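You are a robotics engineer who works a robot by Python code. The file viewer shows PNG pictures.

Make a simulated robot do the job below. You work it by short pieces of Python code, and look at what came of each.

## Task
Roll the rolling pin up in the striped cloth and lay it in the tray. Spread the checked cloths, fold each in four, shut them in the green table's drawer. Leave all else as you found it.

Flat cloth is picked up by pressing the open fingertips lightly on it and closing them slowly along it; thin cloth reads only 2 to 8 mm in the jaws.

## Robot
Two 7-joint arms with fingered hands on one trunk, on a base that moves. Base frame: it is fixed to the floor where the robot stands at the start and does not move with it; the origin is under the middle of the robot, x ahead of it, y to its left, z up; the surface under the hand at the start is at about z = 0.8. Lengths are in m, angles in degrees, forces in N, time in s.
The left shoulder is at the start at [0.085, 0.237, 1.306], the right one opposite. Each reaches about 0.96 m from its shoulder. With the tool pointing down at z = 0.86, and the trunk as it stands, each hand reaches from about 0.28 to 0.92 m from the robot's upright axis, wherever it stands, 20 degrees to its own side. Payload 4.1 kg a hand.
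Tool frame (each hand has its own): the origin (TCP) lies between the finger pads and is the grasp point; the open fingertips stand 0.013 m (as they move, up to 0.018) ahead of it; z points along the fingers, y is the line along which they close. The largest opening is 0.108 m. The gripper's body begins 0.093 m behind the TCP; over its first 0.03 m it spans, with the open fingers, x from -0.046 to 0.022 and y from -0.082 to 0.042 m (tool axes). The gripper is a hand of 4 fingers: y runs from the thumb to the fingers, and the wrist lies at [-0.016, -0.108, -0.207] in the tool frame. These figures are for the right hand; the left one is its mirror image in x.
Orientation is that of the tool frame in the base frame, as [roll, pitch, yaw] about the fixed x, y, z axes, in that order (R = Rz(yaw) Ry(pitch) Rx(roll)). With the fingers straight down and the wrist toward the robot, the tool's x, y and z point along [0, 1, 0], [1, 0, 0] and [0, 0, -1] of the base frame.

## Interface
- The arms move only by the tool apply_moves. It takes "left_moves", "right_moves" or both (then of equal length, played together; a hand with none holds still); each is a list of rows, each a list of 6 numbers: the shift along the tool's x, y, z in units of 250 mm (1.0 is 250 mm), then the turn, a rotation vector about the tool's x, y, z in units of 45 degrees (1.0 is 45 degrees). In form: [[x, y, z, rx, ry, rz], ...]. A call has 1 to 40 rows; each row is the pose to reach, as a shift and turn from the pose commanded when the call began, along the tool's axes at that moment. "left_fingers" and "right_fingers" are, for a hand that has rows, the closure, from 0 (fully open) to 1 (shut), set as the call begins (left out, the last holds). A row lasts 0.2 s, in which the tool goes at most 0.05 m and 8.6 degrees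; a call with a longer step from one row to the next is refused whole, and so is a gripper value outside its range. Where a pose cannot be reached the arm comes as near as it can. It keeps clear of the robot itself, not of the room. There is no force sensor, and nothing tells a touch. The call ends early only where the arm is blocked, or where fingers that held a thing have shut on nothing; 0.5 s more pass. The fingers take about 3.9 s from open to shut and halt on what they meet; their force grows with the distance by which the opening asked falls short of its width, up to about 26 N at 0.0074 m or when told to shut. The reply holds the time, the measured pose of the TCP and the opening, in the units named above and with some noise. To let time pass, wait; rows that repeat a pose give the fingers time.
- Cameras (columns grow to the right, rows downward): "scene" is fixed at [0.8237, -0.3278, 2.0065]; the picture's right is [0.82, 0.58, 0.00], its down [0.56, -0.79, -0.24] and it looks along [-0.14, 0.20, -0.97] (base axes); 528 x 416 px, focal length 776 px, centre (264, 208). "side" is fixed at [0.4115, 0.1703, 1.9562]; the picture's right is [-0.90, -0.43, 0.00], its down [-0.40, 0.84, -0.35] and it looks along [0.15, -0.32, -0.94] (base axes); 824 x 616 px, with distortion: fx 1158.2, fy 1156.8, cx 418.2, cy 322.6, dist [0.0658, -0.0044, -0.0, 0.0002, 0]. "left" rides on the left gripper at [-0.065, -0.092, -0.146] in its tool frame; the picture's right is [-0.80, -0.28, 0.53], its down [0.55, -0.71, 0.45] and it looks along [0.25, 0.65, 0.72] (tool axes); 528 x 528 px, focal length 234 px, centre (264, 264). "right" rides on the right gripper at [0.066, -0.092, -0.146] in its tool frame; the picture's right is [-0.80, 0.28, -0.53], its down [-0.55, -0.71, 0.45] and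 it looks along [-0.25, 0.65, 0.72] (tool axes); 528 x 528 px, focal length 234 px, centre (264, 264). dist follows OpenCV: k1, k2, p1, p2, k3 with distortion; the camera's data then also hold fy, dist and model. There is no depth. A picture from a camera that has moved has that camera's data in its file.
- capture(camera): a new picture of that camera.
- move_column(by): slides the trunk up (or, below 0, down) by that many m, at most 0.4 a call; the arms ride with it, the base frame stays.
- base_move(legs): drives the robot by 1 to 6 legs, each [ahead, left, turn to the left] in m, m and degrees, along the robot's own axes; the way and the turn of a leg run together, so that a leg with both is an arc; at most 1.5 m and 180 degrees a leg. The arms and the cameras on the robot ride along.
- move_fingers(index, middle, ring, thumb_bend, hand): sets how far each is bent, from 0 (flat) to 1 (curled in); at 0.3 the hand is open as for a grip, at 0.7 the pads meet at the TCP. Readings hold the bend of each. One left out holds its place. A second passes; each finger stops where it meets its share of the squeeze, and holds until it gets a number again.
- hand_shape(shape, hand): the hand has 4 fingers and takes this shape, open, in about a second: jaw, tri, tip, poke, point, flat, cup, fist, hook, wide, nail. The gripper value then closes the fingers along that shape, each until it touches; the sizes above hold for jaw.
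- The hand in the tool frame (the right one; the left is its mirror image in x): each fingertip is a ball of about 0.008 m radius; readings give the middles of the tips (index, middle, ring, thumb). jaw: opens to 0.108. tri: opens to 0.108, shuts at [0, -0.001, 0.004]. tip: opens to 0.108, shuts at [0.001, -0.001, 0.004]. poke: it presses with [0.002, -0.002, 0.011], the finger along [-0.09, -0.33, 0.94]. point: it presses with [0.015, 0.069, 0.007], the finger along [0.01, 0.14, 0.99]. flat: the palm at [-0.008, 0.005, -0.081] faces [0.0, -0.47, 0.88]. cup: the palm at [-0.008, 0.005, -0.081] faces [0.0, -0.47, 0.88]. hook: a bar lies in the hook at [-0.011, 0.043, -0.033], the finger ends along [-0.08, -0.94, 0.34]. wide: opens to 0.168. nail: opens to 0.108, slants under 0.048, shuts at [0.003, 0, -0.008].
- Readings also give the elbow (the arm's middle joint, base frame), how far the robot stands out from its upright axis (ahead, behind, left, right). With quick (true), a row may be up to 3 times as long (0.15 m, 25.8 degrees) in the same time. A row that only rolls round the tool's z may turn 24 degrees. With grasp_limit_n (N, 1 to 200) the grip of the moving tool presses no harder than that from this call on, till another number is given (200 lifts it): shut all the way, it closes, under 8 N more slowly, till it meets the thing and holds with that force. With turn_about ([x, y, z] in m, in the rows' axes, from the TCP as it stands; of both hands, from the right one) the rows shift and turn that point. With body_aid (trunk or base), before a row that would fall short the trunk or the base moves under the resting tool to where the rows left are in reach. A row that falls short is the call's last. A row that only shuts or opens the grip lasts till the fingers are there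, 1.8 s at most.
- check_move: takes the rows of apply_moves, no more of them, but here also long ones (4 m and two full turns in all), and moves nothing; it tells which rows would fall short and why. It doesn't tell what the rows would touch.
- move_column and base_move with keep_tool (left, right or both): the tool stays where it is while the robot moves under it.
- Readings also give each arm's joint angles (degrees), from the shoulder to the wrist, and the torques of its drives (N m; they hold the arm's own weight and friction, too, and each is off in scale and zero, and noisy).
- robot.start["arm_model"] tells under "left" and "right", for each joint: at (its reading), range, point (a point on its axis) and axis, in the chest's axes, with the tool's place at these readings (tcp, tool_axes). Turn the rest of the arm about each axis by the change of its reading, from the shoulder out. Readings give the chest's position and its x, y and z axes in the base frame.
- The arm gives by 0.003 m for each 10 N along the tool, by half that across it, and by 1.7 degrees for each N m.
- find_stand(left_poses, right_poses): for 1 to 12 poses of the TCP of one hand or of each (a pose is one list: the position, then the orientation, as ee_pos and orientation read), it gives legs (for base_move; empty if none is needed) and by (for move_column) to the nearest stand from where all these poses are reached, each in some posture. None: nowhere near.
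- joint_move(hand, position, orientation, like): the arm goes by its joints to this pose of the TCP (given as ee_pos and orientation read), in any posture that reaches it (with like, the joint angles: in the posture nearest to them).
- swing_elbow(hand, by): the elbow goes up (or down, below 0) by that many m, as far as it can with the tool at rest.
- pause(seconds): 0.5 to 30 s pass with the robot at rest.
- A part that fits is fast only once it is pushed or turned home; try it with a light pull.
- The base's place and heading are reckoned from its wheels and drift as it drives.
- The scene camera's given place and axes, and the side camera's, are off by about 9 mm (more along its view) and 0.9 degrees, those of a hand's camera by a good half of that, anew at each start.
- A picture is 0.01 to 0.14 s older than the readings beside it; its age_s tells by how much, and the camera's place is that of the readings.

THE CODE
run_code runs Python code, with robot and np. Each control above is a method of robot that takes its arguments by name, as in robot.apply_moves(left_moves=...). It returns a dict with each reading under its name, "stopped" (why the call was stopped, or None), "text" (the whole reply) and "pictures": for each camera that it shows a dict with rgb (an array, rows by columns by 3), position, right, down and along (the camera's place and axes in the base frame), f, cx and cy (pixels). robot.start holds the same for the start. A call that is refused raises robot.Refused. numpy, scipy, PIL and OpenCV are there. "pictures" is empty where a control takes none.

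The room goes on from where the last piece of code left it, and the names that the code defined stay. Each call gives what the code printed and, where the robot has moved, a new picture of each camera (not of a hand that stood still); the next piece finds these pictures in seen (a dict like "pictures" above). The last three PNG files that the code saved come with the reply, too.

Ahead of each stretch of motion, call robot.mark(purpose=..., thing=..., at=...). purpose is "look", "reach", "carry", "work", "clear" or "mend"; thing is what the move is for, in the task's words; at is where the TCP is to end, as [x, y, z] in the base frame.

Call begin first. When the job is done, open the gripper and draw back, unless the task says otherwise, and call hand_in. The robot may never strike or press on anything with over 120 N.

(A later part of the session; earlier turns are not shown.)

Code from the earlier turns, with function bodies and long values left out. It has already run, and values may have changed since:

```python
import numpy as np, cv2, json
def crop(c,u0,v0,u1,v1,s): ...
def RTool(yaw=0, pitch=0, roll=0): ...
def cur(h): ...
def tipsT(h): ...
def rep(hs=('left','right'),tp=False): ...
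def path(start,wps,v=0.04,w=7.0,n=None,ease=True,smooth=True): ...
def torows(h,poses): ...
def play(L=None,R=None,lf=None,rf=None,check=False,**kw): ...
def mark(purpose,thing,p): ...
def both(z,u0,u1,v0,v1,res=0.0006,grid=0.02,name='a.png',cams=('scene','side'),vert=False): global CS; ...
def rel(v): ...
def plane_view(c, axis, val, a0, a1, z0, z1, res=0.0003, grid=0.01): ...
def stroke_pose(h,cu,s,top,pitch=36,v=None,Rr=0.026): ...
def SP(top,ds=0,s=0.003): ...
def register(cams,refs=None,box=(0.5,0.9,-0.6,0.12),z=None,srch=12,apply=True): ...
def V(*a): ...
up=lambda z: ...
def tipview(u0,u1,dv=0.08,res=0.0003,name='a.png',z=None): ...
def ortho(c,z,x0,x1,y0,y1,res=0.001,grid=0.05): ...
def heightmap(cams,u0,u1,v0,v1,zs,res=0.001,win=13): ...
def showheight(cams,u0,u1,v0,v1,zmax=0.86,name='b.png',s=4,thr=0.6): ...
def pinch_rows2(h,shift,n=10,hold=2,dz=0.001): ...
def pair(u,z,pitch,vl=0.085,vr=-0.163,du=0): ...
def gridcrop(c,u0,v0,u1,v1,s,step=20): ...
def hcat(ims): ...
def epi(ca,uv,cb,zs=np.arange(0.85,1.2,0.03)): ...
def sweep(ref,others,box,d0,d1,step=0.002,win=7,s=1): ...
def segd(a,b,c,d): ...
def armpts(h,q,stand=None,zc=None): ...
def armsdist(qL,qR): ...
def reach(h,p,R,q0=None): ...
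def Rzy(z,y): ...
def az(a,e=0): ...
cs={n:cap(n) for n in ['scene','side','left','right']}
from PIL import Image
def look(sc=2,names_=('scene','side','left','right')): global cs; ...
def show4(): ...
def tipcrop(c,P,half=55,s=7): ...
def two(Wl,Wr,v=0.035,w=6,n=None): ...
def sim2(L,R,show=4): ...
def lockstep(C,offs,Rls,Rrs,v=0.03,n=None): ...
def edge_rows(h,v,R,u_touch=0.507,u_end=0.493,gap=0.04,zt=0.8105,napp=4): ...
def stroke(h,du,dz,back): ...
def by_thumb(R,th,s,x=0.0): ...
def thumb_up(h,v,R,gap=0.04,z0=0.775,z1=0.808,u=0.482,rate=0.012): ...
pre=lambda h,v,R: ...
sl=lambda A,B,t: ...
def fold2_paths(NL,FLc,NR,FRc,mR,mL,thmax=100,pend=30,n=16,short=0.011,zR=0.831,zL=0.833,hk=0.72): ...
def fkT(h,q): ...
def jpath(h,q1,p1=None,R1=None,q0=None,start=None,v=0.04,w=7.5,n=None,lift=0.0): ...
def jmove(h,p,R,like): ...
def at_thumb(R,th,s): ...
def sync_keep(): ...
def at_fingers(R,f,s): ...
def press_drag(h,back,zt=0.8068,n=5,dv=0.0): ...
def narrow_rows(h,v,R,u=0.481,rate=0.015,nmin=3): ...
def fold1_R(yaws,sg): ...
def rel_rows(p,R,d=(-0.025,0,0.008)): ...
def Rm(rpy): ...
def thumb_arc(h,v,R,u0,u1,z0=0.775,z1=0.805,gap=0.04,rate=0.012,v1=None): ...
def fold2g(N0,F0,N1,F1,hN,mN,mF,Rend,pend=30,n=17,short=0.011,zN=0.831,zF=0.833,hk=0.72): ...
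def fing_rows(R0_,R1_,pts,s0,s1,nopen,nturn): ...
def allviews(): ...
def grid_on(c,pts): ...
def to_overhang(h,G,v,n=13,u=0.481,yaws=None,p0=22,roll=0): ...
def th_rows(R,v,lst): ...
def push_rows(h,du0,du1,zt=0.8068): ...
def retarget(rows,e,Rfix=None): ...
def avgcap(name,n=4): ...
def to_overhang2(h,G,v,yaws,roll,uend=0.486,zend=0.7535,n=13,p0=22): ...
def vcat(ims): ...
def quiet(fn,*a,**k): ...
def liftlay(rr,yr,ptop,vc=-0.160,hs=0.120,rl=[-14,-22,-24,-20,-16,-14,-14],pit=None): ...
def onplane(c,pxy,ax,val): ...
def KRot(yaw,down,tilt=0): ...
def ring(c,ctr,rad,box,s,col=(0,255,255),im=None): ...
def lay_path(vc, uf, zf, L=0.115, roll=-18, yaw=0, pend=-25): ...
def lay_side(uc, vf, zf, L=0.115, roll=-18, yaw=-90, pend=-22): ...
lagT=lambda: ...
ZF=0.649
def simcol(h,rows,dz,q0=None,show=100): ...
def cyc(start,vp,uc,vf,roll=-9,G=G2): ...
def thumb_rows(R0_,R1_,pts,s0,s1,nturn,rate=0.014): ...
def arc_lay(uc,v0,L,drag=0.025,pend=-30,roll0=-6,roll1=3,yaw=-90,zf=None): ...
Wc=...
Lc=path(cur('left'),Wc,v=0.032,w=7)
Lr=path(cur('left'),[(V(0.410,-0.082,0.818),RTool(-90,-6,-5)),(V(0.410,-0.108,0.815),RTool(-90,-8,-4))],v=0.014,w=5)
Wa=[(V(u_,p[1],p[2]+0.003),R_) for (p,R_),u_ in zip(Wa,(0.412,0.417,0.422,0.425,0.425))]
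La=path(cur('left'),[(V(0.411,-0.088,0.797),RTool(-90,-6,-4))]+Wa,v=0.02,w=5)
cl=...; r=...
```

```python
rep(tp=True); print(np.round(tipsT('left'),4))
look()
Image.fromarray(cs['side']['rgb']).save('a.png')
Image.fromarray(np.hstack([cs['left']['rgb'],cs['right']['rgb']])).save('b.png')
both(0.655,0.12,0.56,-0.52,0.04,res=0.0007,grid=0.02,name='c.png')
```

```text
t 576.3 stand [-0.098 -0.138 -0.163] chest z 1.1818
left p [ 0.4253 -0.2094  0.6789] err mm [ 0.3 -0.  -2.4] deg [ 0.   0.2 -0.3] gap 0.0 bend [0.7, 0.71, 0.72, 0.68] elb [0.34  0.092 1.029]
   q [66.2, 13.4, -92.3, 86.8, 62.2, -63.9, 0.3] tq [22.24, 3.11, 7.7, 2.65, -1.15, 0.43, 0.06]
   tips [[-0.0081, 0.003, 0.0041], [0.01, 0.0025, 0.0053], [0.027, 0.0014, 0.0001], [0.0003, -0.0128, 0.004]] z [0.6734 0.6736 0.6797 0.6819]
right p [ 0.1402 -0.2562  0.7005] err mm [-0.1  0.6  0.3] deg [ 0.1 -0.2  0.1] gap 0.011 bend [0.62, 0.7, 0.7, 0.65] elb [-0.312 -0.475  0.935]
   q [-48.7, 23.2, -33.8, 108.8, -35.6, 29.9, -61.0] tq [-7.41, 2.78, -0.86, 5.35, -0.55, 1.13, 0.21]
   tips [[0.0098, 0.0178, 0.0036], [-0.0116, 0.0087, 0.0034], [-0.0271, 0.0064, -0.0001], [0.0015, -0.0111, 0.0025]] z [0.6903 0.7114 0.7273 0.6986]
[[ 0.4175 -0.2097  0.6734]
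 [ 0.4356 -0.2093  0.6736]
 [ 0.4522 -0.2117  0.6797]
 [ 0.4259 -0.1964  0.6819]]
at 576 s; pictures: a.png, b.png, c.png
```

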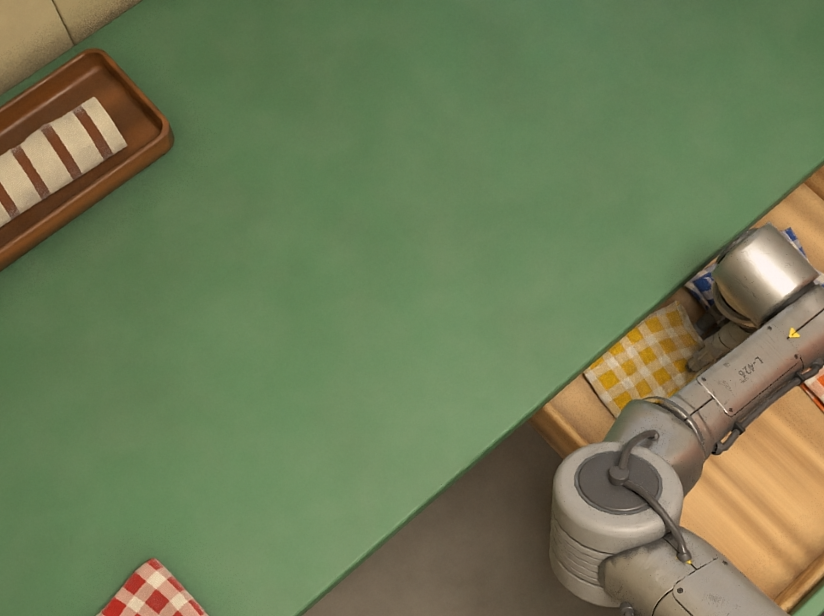

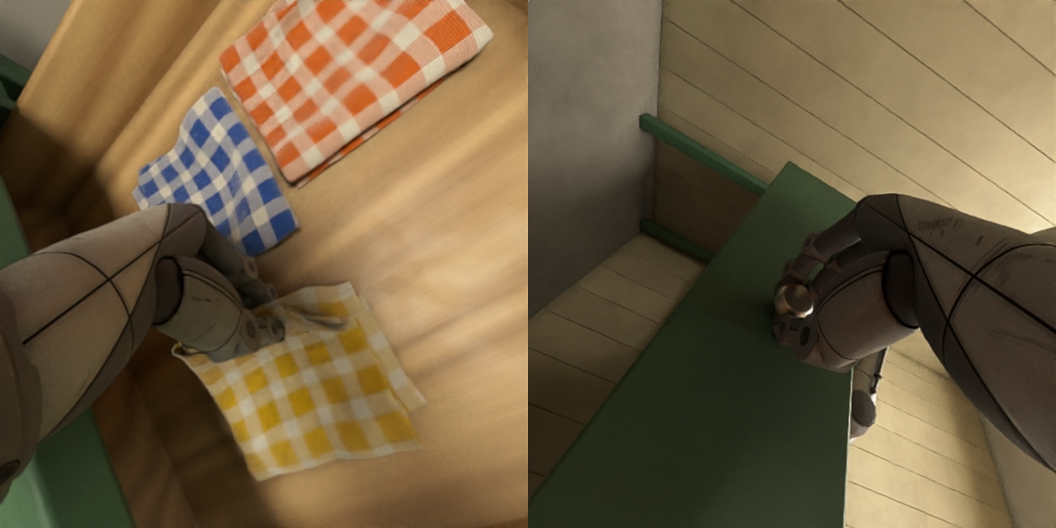

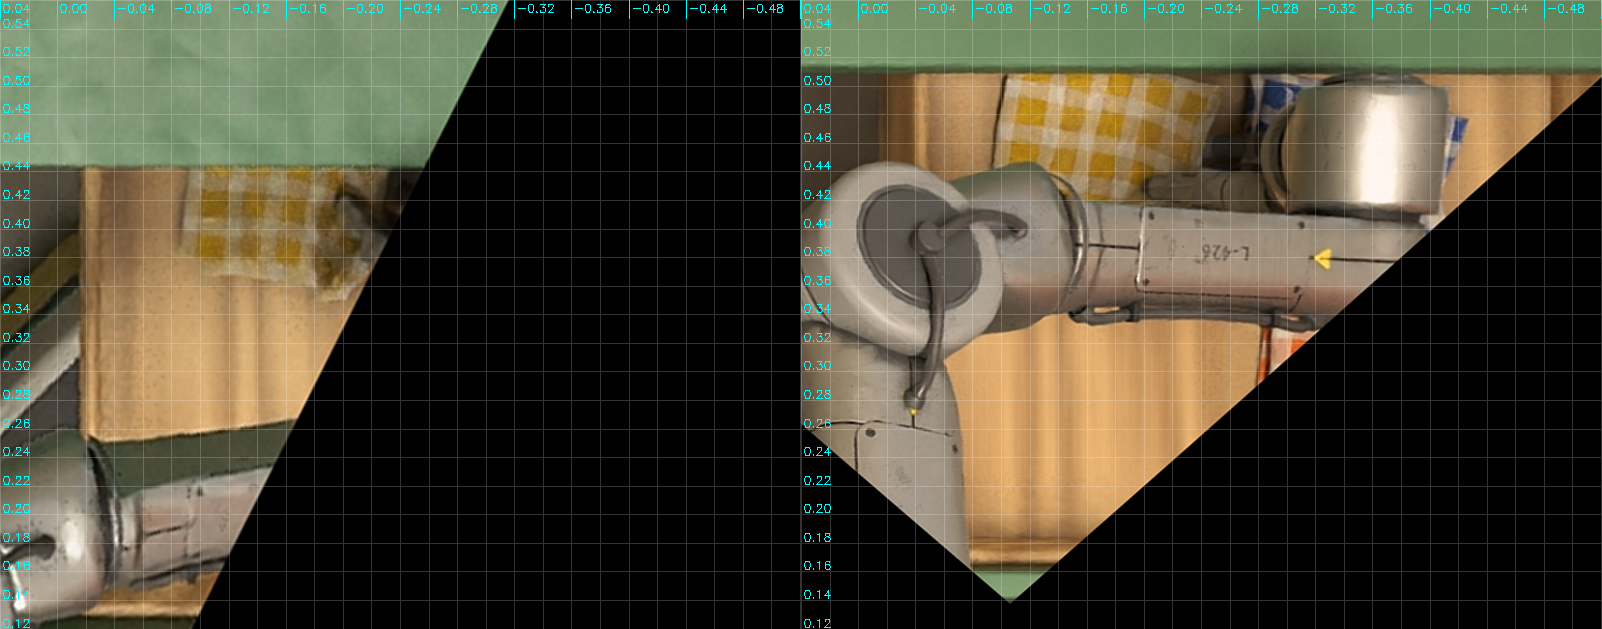

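```python
c=avgcap('left',5)
Image.fromarray(crop(c,160,230,440,490,4)).save('a.png')
pl,Rl=cur('left'); th0=tipsT('left')[3]
dd=[(0,-.004,0),(-.001,-.007,-.001),(-.002,-.011,-.003),(-.003,-.015,-.005),(-.004,-.019,-.0075),(-.005,-.023,-.010),(-.006,-.027,-.012)]
Rend=RTool(-90,12,5)
rows=thumb_rows(Rl,Rend,[th0+V(*d) for d in dd],0.009,0.0225,7)
for k,(p,R) in enumerate(rows):
    s=min(0.0225,0.009+0.0028*(k+1))
    print(np.round(p,4),'fing',np.round(p+R[:,1]*s+R[:,2]*0.004,4),'thumb',np.round(p-R[:,1]*s+R[:,2]*0.003,4))
r=play(rows,None,check=True)
```

```text
[ 0.4257 -0.2124  0.6798] fing [ 0.426  -0.2215  0.6714] thumb [ 0.4259 -0.2004  0.6819]
[ 0.4247 -0.2182  0.6792] fing [ 0.4251 -0.2308  0.6709] thumb [ 0.4249 -0.2034  0.6809]
[ 0.4237 -0.225   0.6782] fing [ 0.4241 -0.2412  0.6707] thumb [ 0.4239 -0.2074  0.6789]
[ 0.4227 -0.2318  0.6777] fing [ 0.4231 -0.2514  0.6717] thumb [ 0.4229 -0.2114  0.6769]
[ 0.4217 -0.2379  0.6774] fing [ 0.4221 -0.2604  0.6734] thumb [ 0.4219 -0.2154  0.6744]
[ 0.4207 -0.2414  0.6772] fing [ 0.4211 -0.2642  0.6756] thumb [ 0.4209 -0.2194  0.6719]
[ 0.4197 -0.2447  0.6775] fing [ 0.42   -0.2676  0.6783] thumb [ 0.4199 -0.2234  0.6699]
every row is in reach
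left fingertips at the last pose, as now bent (base frame): [[0.279, -0.397, 0.672], [0.296, -0.403, 0.672], [0.312, -0.407, 0.678], [0.293, -0.386, 0.669]]
at 576 s; pictures: scene, side, a.png
```

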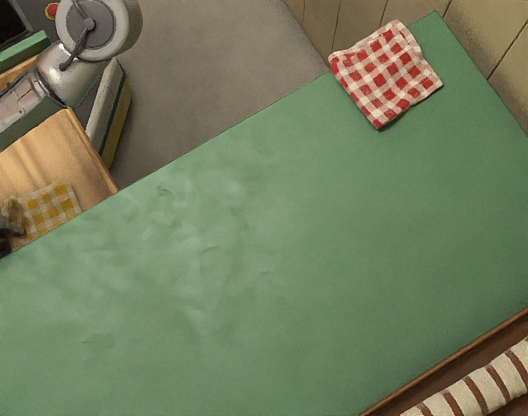

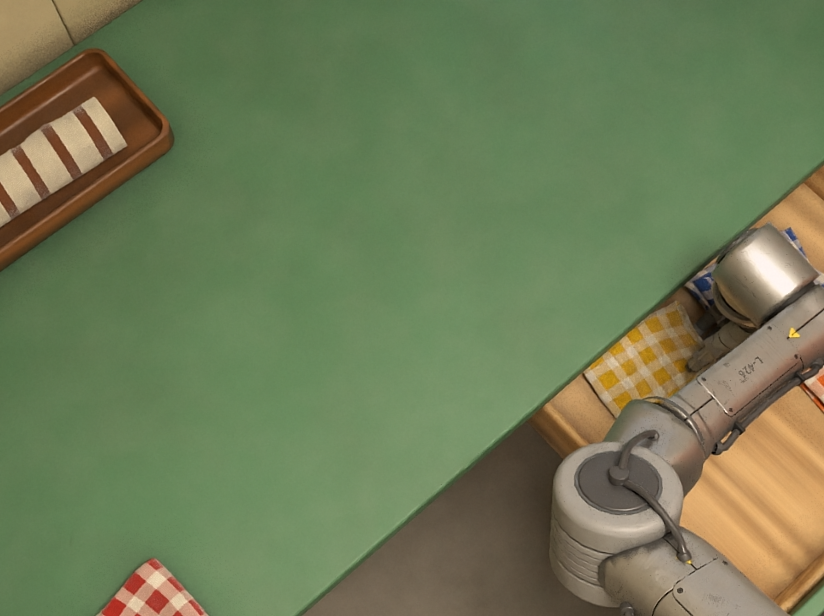

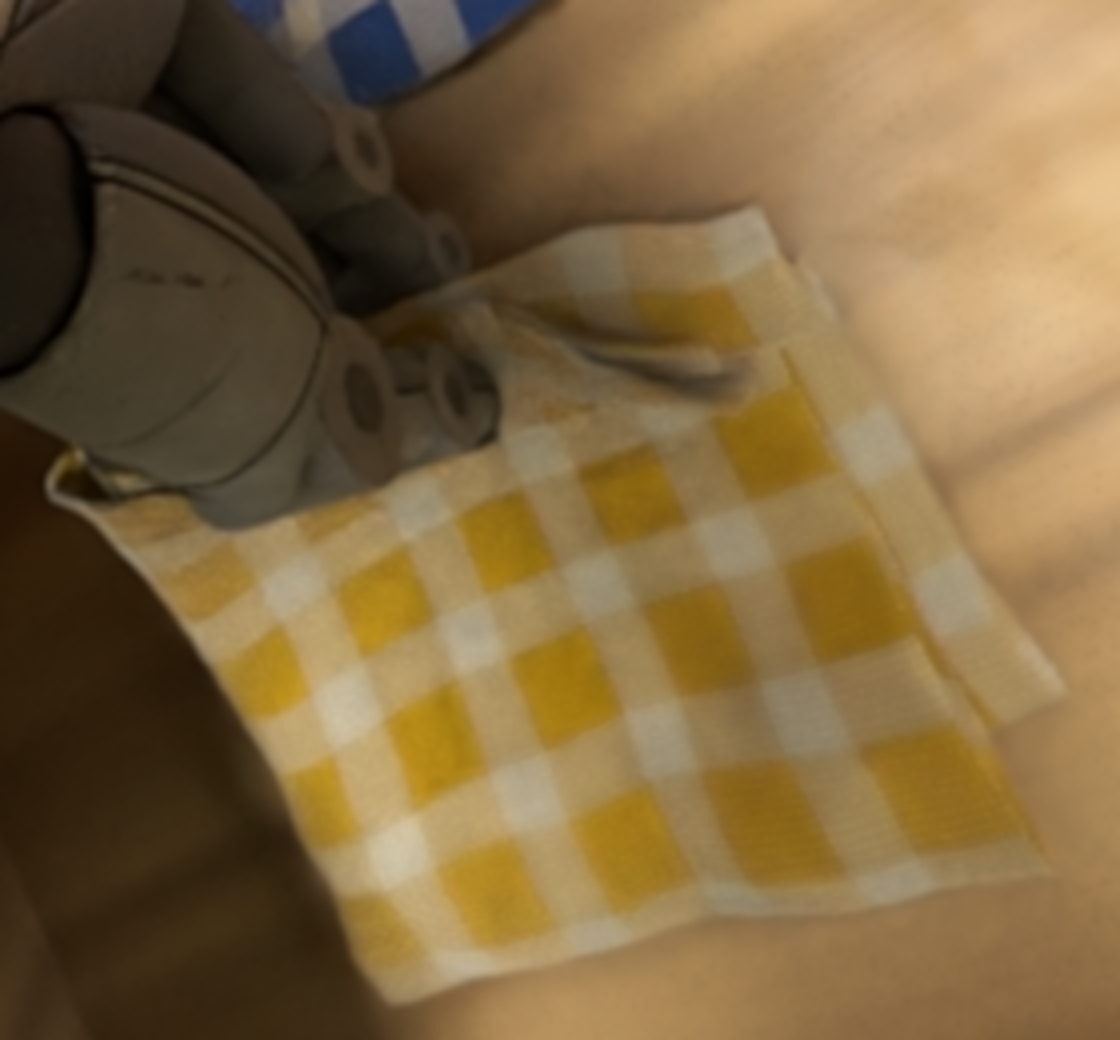

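```python
mark('clear','yellow checked cloth',rows[-1][0])
r=play(rows,None,lf=0.73)
rep(('left',),tp=True); print(np.round(tipsT('left'),4))
c=avgcap('left',4)
Image.fromarray(crop(c,160,210,460,500,4)).save('a.png')
```

```text
t 578.3 stand [-0.098 -0.138 -0.163] chest z 1.1802
left p [ 0.4205 -0.2439  0.6765] err mm [ 0.9  0.9 -1. ] deg [ 0.   0.1 -0. ] gap 0.0288 bend [0.59, 0.59, 0.59, 0.6] elb [0.29  0.203 0.969]
   q [51.0, 26.7, -84.7, 94.9, 57.4, -25.0, -11.0] tq [20.77, 2.68, 7.43, 4.37, -0.76, 0.76, 0.17]
   tips [[-0.0084, 0.022, 0.004], [0.0103, 0.0222, 0.004], [0.0268, 0.0223, 0.0002], [0.0009, -0.0227, 0.0034]] z [0.6765 0.6781 0.6832 0.6686]
[[ 0.4125 -0.2664  0.6765]
 [ 0.4312 -0.2662  0.6781]
 [ 0.4473 -0.2652  0.6832]
 [ 0.4217 -0.2223  0.6686]]
at 578 s; pictures: scene, left, side, a.png
```

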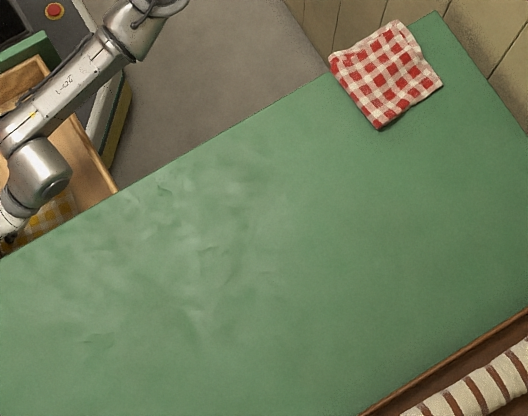

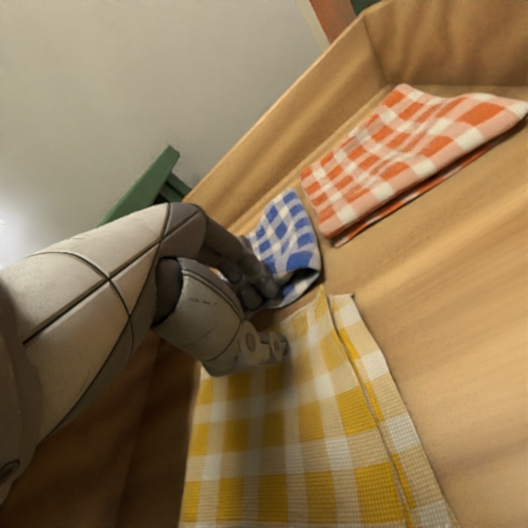

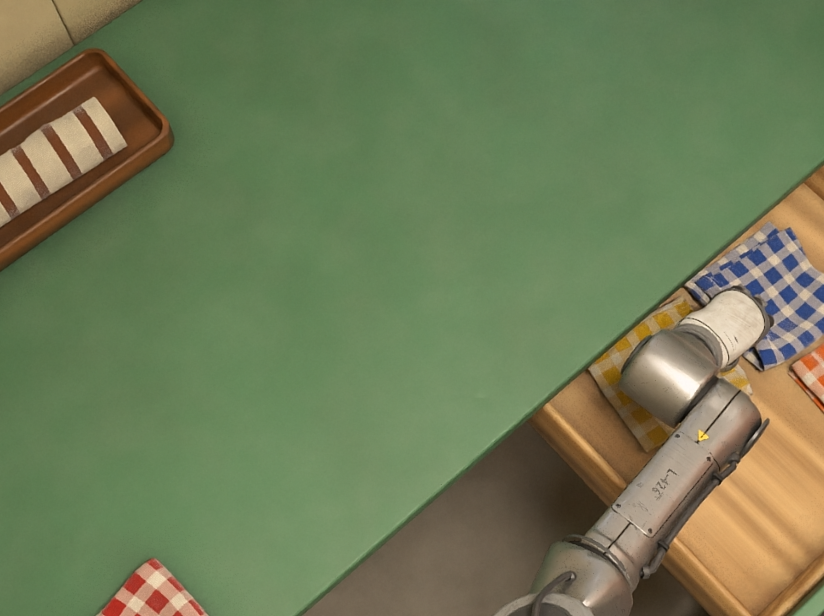

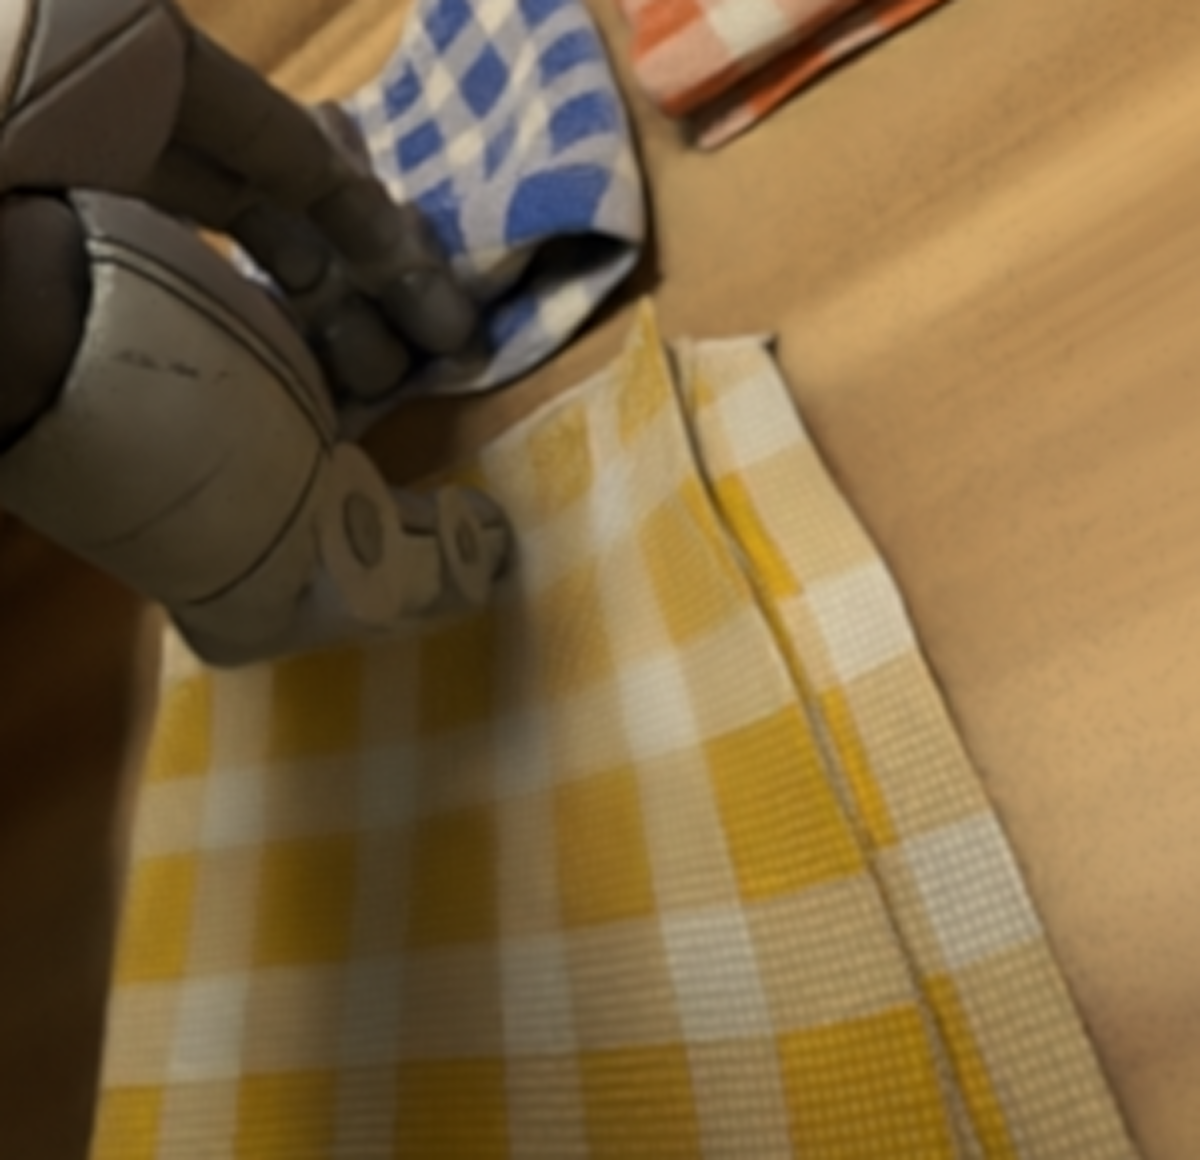

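```python
c=avgcap('left',5); s=avgcap('side',5)
a=crop(c,200,180,350,330,6)
b=ortho(s,0.66,0.30,0.54,-0.44,-0.17,0.0003,0.02)
Image.fromarray(hcat([a,b]) if True else a).save('a.png')
```

```text
at 578 s; pictures: a.png
```

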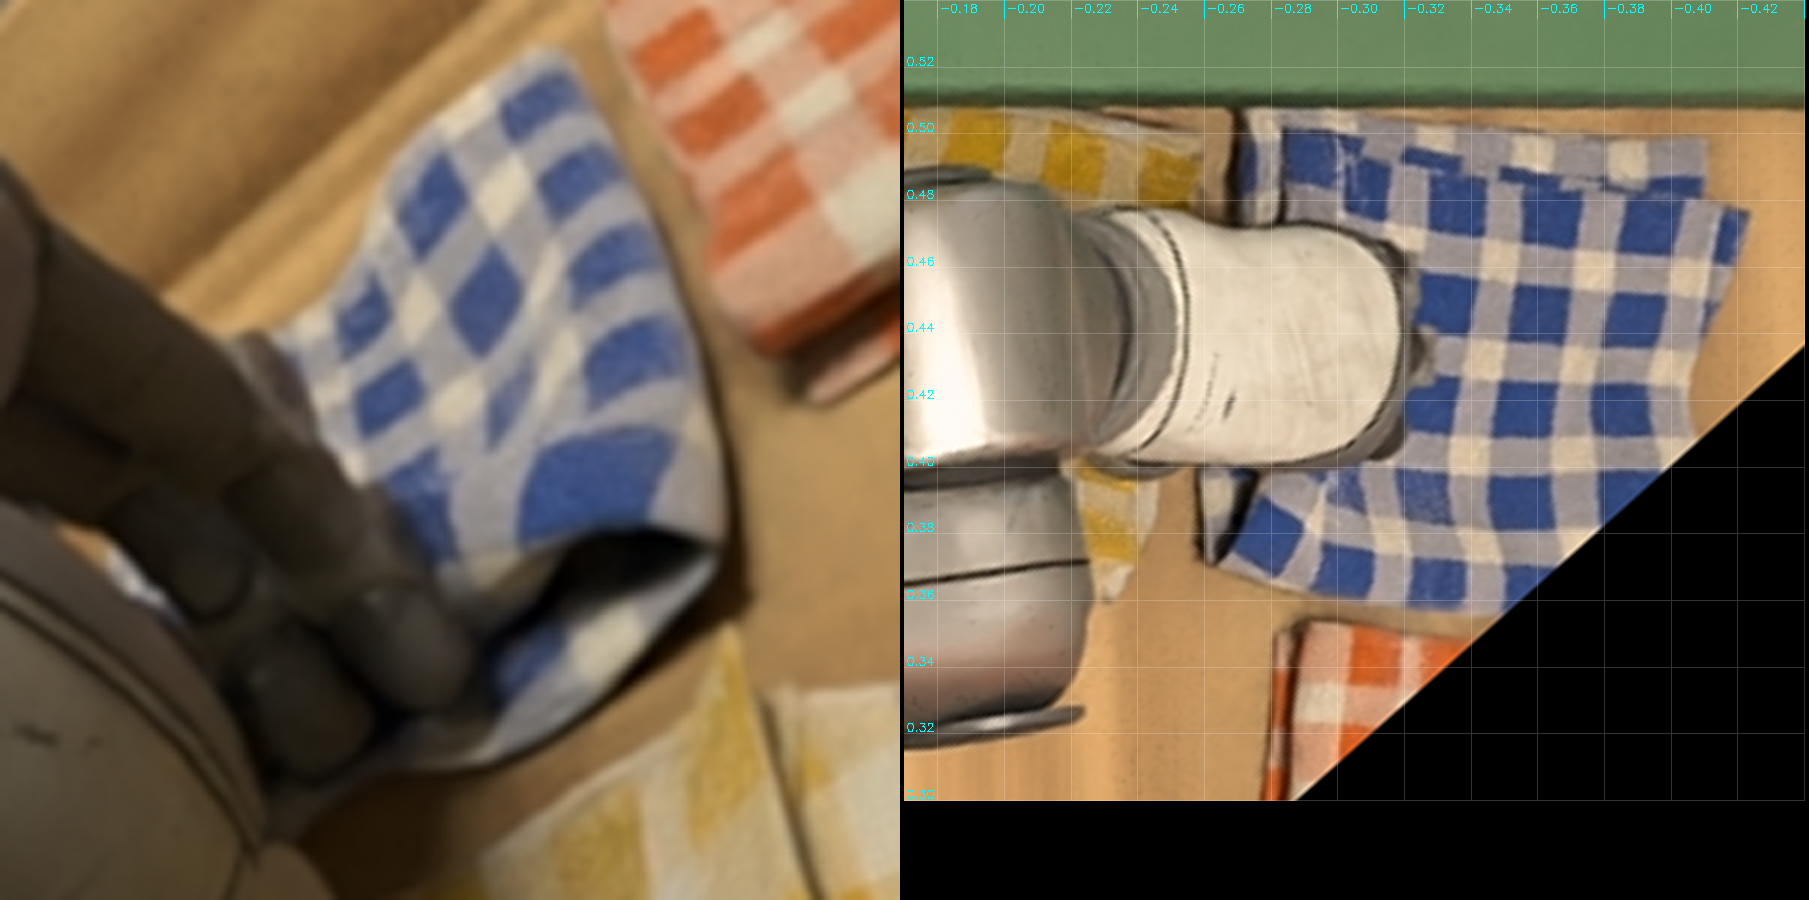

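```python
s=0.0225
rows=[(at_fingers(RTool(-90,6,5),V(0.420,-0.2635,0.6785),s),RTool(-90,6,5)),
      (at_fingers(RTool(-90,1,5),V(0.420,-0.257,0.683),s),RTool(-90,1,5)),
      (at_fingers(RTool(-90,-1,5),V(0.420,-0.250,0.692),s),RTool(-90,-1,5)),
      (at_fingers(RTool(-90,-1,5),V(0.419,-0.247,0.708),s),RTool(-90,-1,5)),
      (at_fingers(RTool(-90,-1,5),V(0.418,-0.246,0.718),s),RTool(-90,-1,5))]
for p,R in rows: print(np.round(p,4),np.round(p-R[:,1]*s+R[:,2]*0.003,4))
mark('clear','yellow checked cloth',rows[-1][0])
r=play(rows,None)
rep(('left',),tp=True)
c=avgcap('left',5); sd=avgcap('side',5)
a=crop(c,180,160,400,400,4)
b=ortho(sd,0.66,0.30,0.54,-0.44,-0.17,0.0003,0.02)
Image.fromarray(hcat([a,b])).save('a.png')
```

```text
[ 0.4197 -0.2407  0.6801] [ 0.4199 -0.2186  0.6748]
[ 0.4197 -0.2344  0.6866] [ 0.4199 -0.212   0.6832]
[ 0.4197 -0.2276  0.6964] [ 0.4199 -0.205   0.6938]
[ 0.4187 -0.2246  0.7124] [ 0.4189 -0.202   0.7098]
[ 0.4177 -0.2236  0.7224] [ 0.4179 -0.201   0.7198]
t 579.8 stand [-0.098 -0.139 -0.163] chest z 1.1801
left p [ 0.4175 -0.2228  0.7202] err mm [-0.1  0.8 -2.2] deg [-0.3  0.1 -0. ] gap 0.0288 bend [0.59, 0.59, 0.59, 0.6] elb [0.313 0.202 1.005]
   q [57.0, 28.1, -84.1, 102.7, 54.2, -42.3, -1.0] tq [22.51, 2.92, 8.54, 3.62, -0.98, 0.85, 0.05]
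   tips [[-0.0084, 0.022, 0.004], [0.0103, 0.0222, 0.004], [0.0268, 0.0223, 0.0002], [0.0009, -0.0227, 0.0034]] z [0.7152 0.7168 0.722  0.7172]
at 580 s; pictures: scene, left, side, a.png
```

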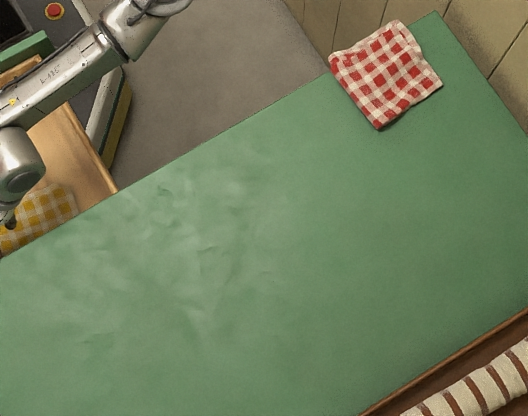

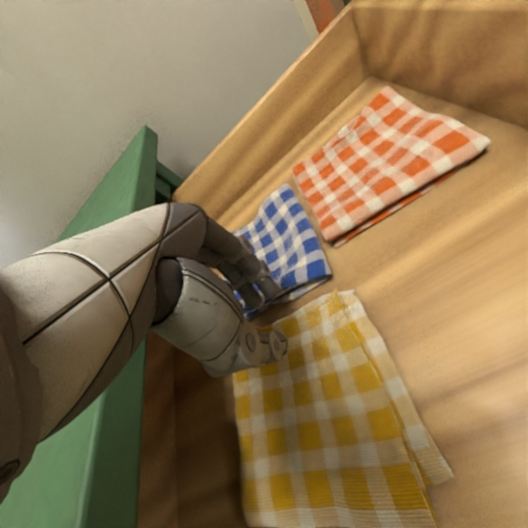

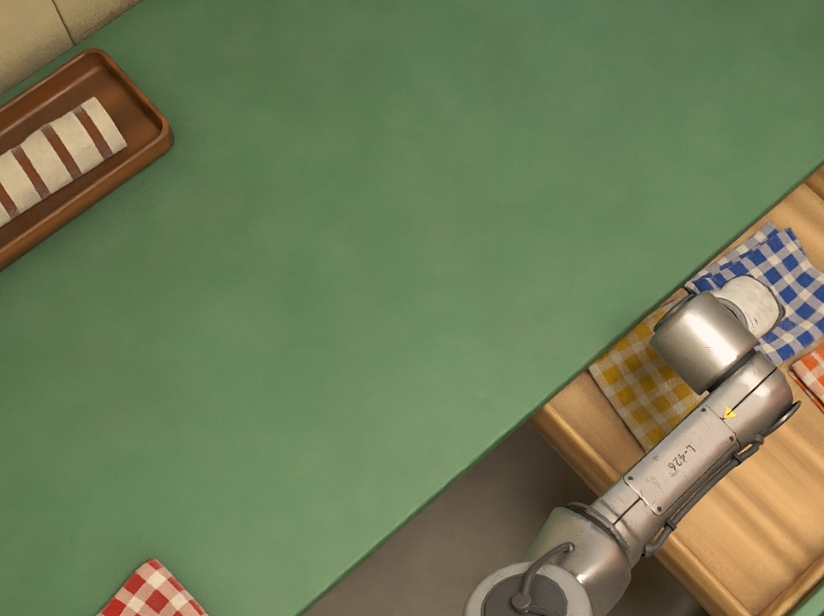

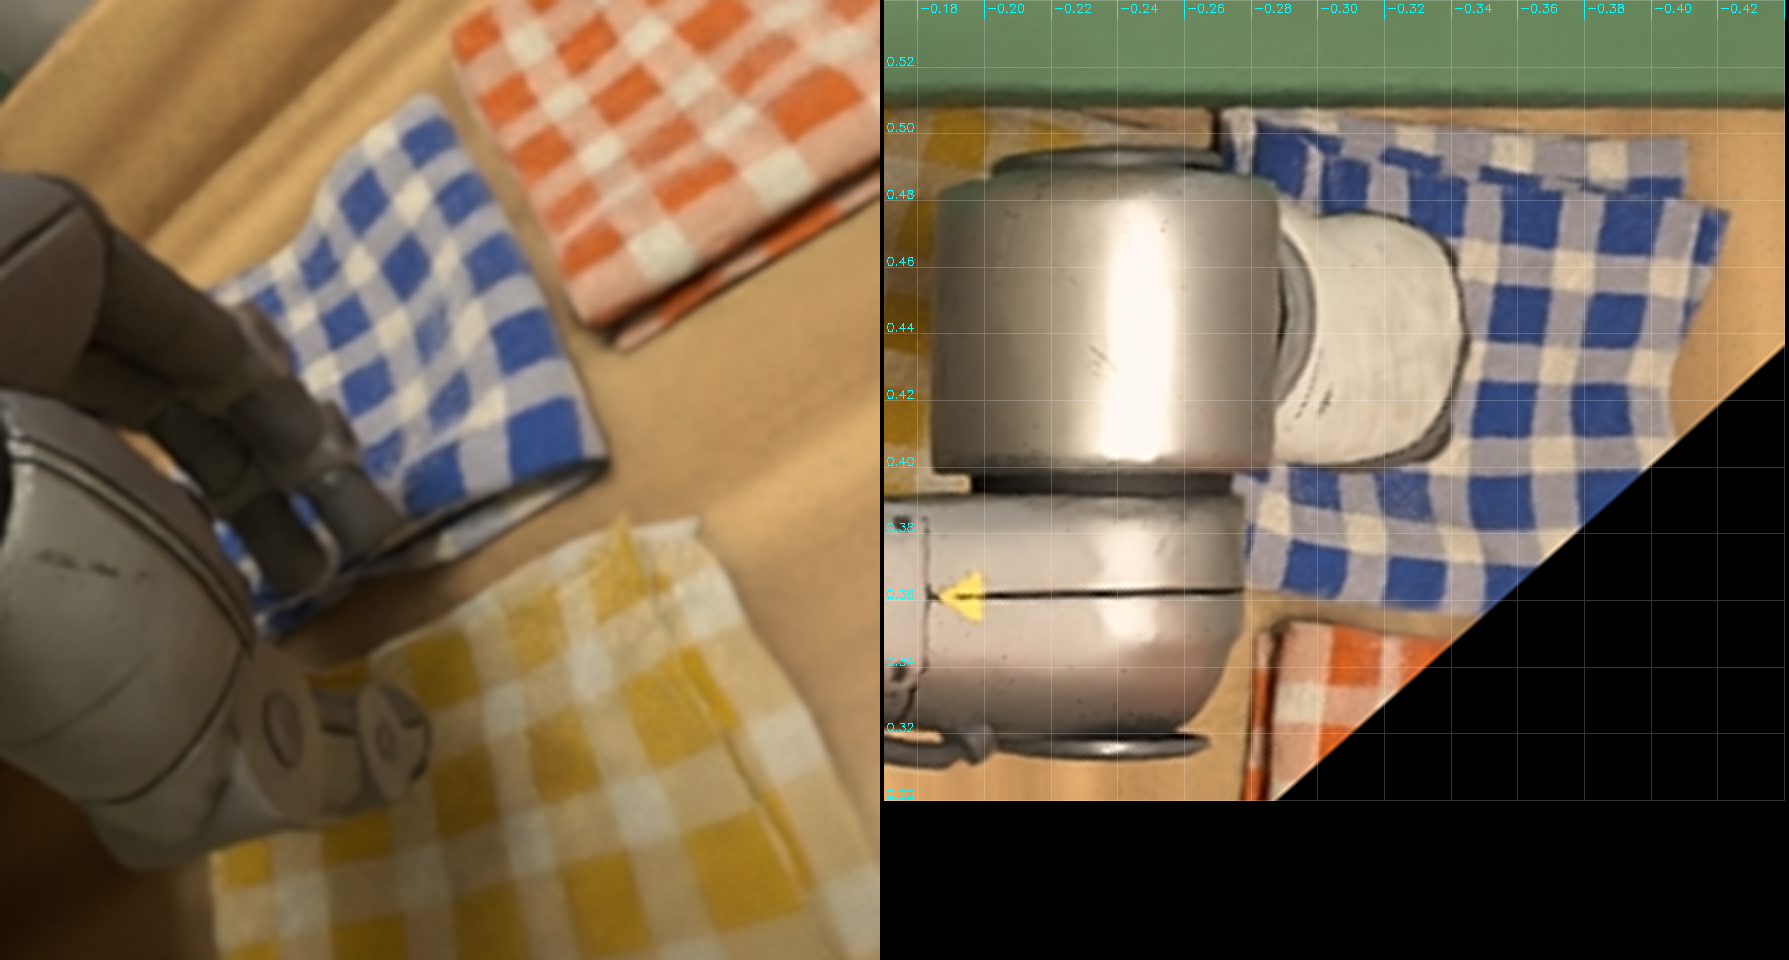

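```python
sc=avgcap('scene',8); sd=avgcap('side',6)
a=ortho(sc,0.81,0.44,0.66,0.34,0.58,0.0003,0.02); b=ortho(sd,0.81,0.44,0.66,0.34,0.58,0.0003,0.02)
Image.fromarray(hcat([a,b])).save('a.png')
Image.fromarray(crop(sc,315,5,460,145,7)).save('b.png')
```

```text
at 580 s; pictures: a.png, b.png
```

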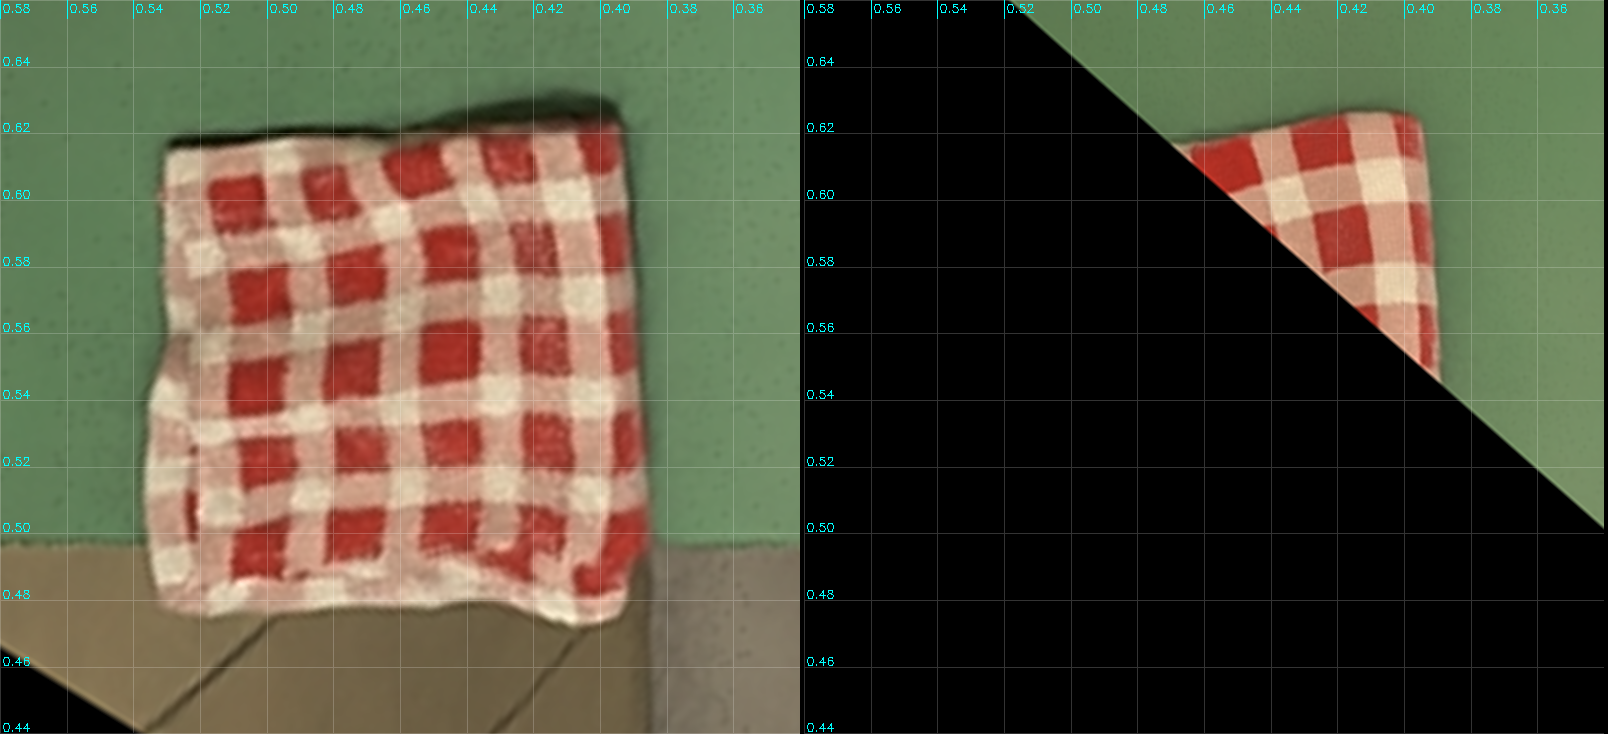

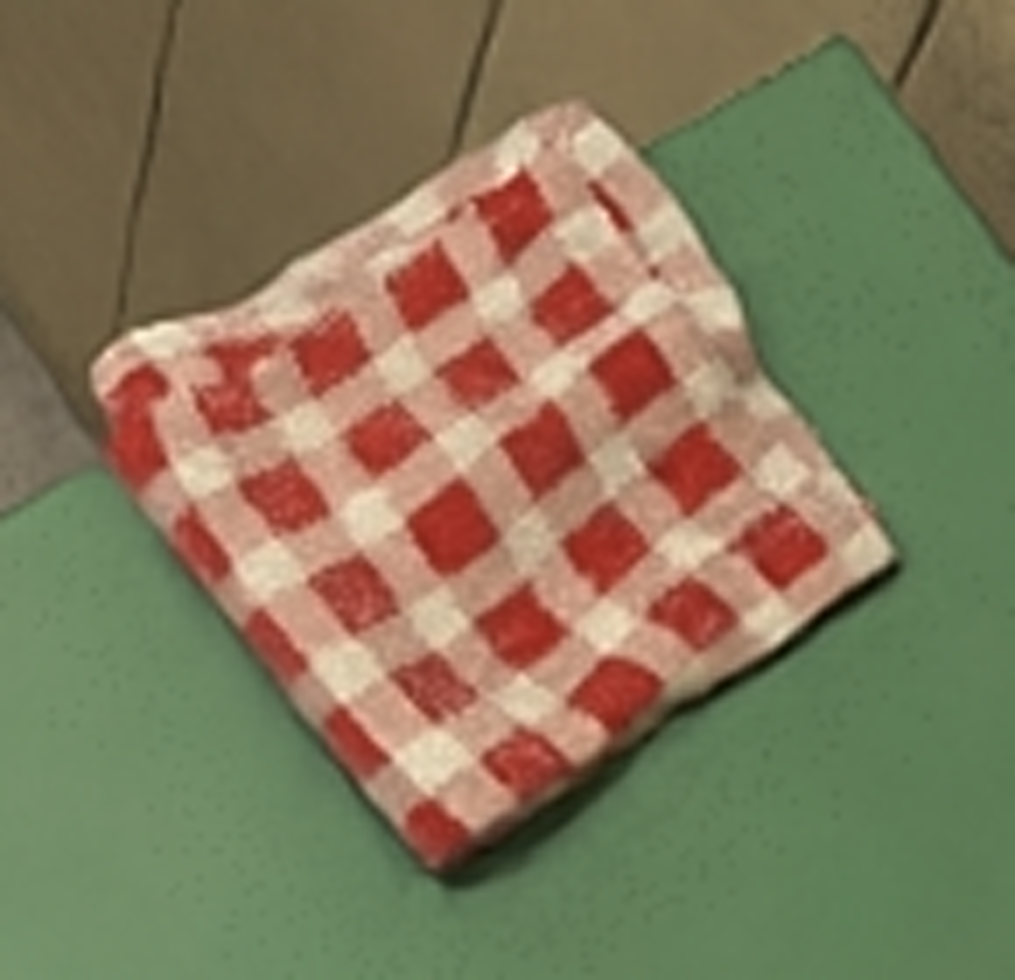

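```python
v=0.467
G3=RTool(-15,60,-2)
W=[(V(0.405,-0.20,0.80),RTool(-86,2,2)),(V(0.385,-0.08,0.868),RTool(-62,16,-2)),(V(0.385,0.15,0.885),RTool(-38,34,-3)),(V(0.405,v-0.11,0.865),RTool(-24,46,-3)),
   (by_thumb(RTool(-17,56,-2),V(0.425,v,0.787),0.044),RTool(-17,56,-2)),(by_thumb(G3,V(0.445,v,0.759),0.044),G3),(by_thumb(G3,V(0.486,v,0.755),0.044),G3)]
La=path(cur('left'),W,v=0.042,w=7)
print(len(La)); sim2(La,None,show=3)
r=robot.check_move(left_moves=torows('left',La)); print(r['text'][:800])
```

```text
23
0 [ 0.414 -0.22   0.744] err 0.000 [ 58  30 -83 106  56 -44   1] elb [0.314 0.209 1.018]
3 [ 0.395 -0.164  0.834] err 0.000 [ 53  44 -74 124  49 -46  16] elb [0.278 0.297 1.034]
6 [ 0.385 -0.06   0.871] err 0.000 [ 35  60 -61 136  35 -38  29] elb [0.167 0.399 1.029]
9 [0.385 0.061 0.882] err 0.000 [  9  73 -43 136  23 -19  36] elb [0.036 0.459 1.055]
12 [0.386 0.183 0.884] err 0.000 [-17  74 -19 127  19   0  39] elb [-0.069  0.465  1.064]
15 [0.397 0.305 0.873] err 0.000 [-25  72 -10 113  22  17  37] elb [-0.105  0.459  1.062]
18 [0.422 0.422 0.85 ] err 0.000 [-19  68 -13  91  25  34  36] elb [-0.086  0.451  1.033]
21 [0.491 0.462 0.795] err 0.000 [ -1  56 -23  65  26  47  33] elb [-0.002  0.413  0.957]
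22 [0.505 0.462 0.795] err 0.000 [  2  56 -24  63  26  47  34] elb [0.013 0.41  0.956]
min arm dist 0.338
every row is in reach
left fingertips at the last pose, as now bent (base frame): [[0.651, 0.205, 0.807], [0.662, 0.219, 0.807], [0.671, 0.234, 0.809], [0.638, 0.226, 0.769]]
at 580 s; pictures: scene, side
```

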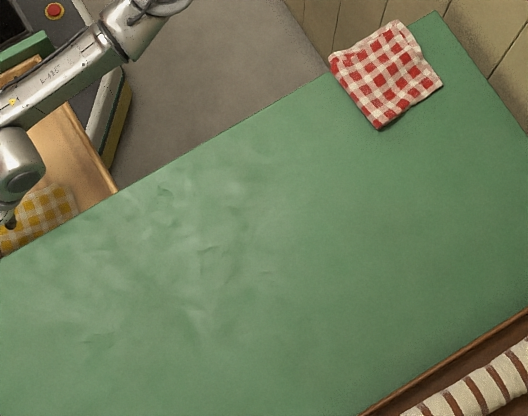

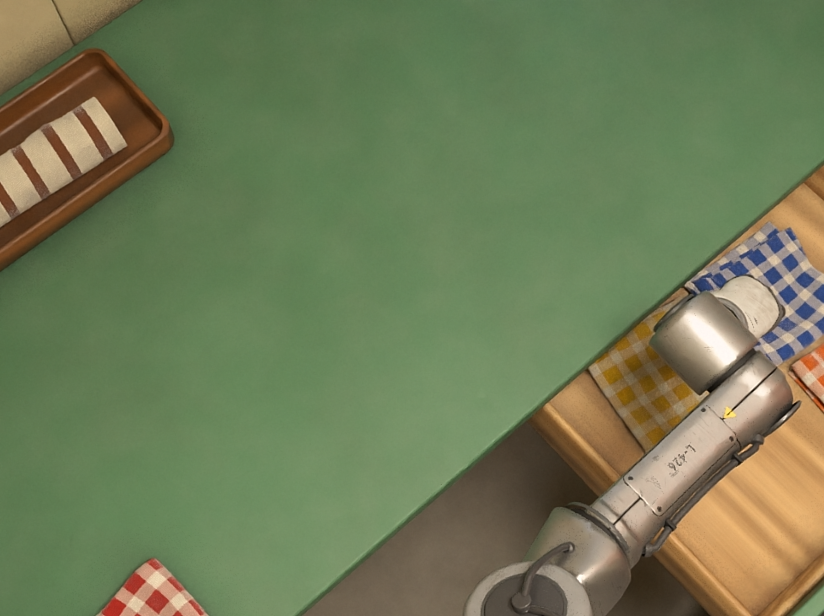

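```python
W2=W[:-1]+[(by_thumb(G3,V(0.445,v,0.761),0.044),G3)]
W2=W[:-2]+[(by_thumb(G3,V(0.445,v,0.761),0.044),G3)]
La=path(cur('left'),W2,v=0.042,w=7)
La+=path(La[-1],[(by_thumb(G3,V(0.486,v,0.758),0.044),G3)],v=0.018,w=5,n=3)
mark('reach','red checked cloth',La[-1][0])
r=play(La,None,lf=0.335)
rep(('left',),tp=True); print(np.round(tipsT('left'),4))
c=avgcap('left',5); sd=avgcap('side',5)
Image.fromarray(crop(c,100,120,460,480,3)).save('a.png')
Image.fromarray(ortho(sd,0.66,0.16,0.54,-0.46,0.0,0.0004,0.02)).save('b.png')
```

```text
t 586.0 stand [-0.098 -0.139 -0.163] chest z 1.1801
left p [0.5055 0.4634 0.7925] err mm [ 0.7  1.3 -5.1] deg [-0.2  0.2 -0. ] gap 0.0713 bend [0.44, 0.44, 0.43, 0.43] elb [0.013 0.414 0.957]
   q [1.9, 56.3, -25.1, 63.6, 27.2, 47.1, 32.8] tq [10.08, 19.61, 6.97, 2.96, -0.21, 1.06, 0.17]
   tips [[-0.0079, 0.0439, 0.0035], [0.0096, 0.0424, 0.0035], [0.0271, 0.0439, 0.0001], [0.0045, -0.0436, 0.0032]] z [0.8289 0.8272 0.8299 0.7531]
[[0.5274 0.4493 0.8289]
 [0.5317 0.4663 0.8272]
 [0.5347 0.4837 0.8299]
 [0.4882 0.4724 0.7531]]
at 586 s; pictures: scene, left, side, a.png, b.png
```

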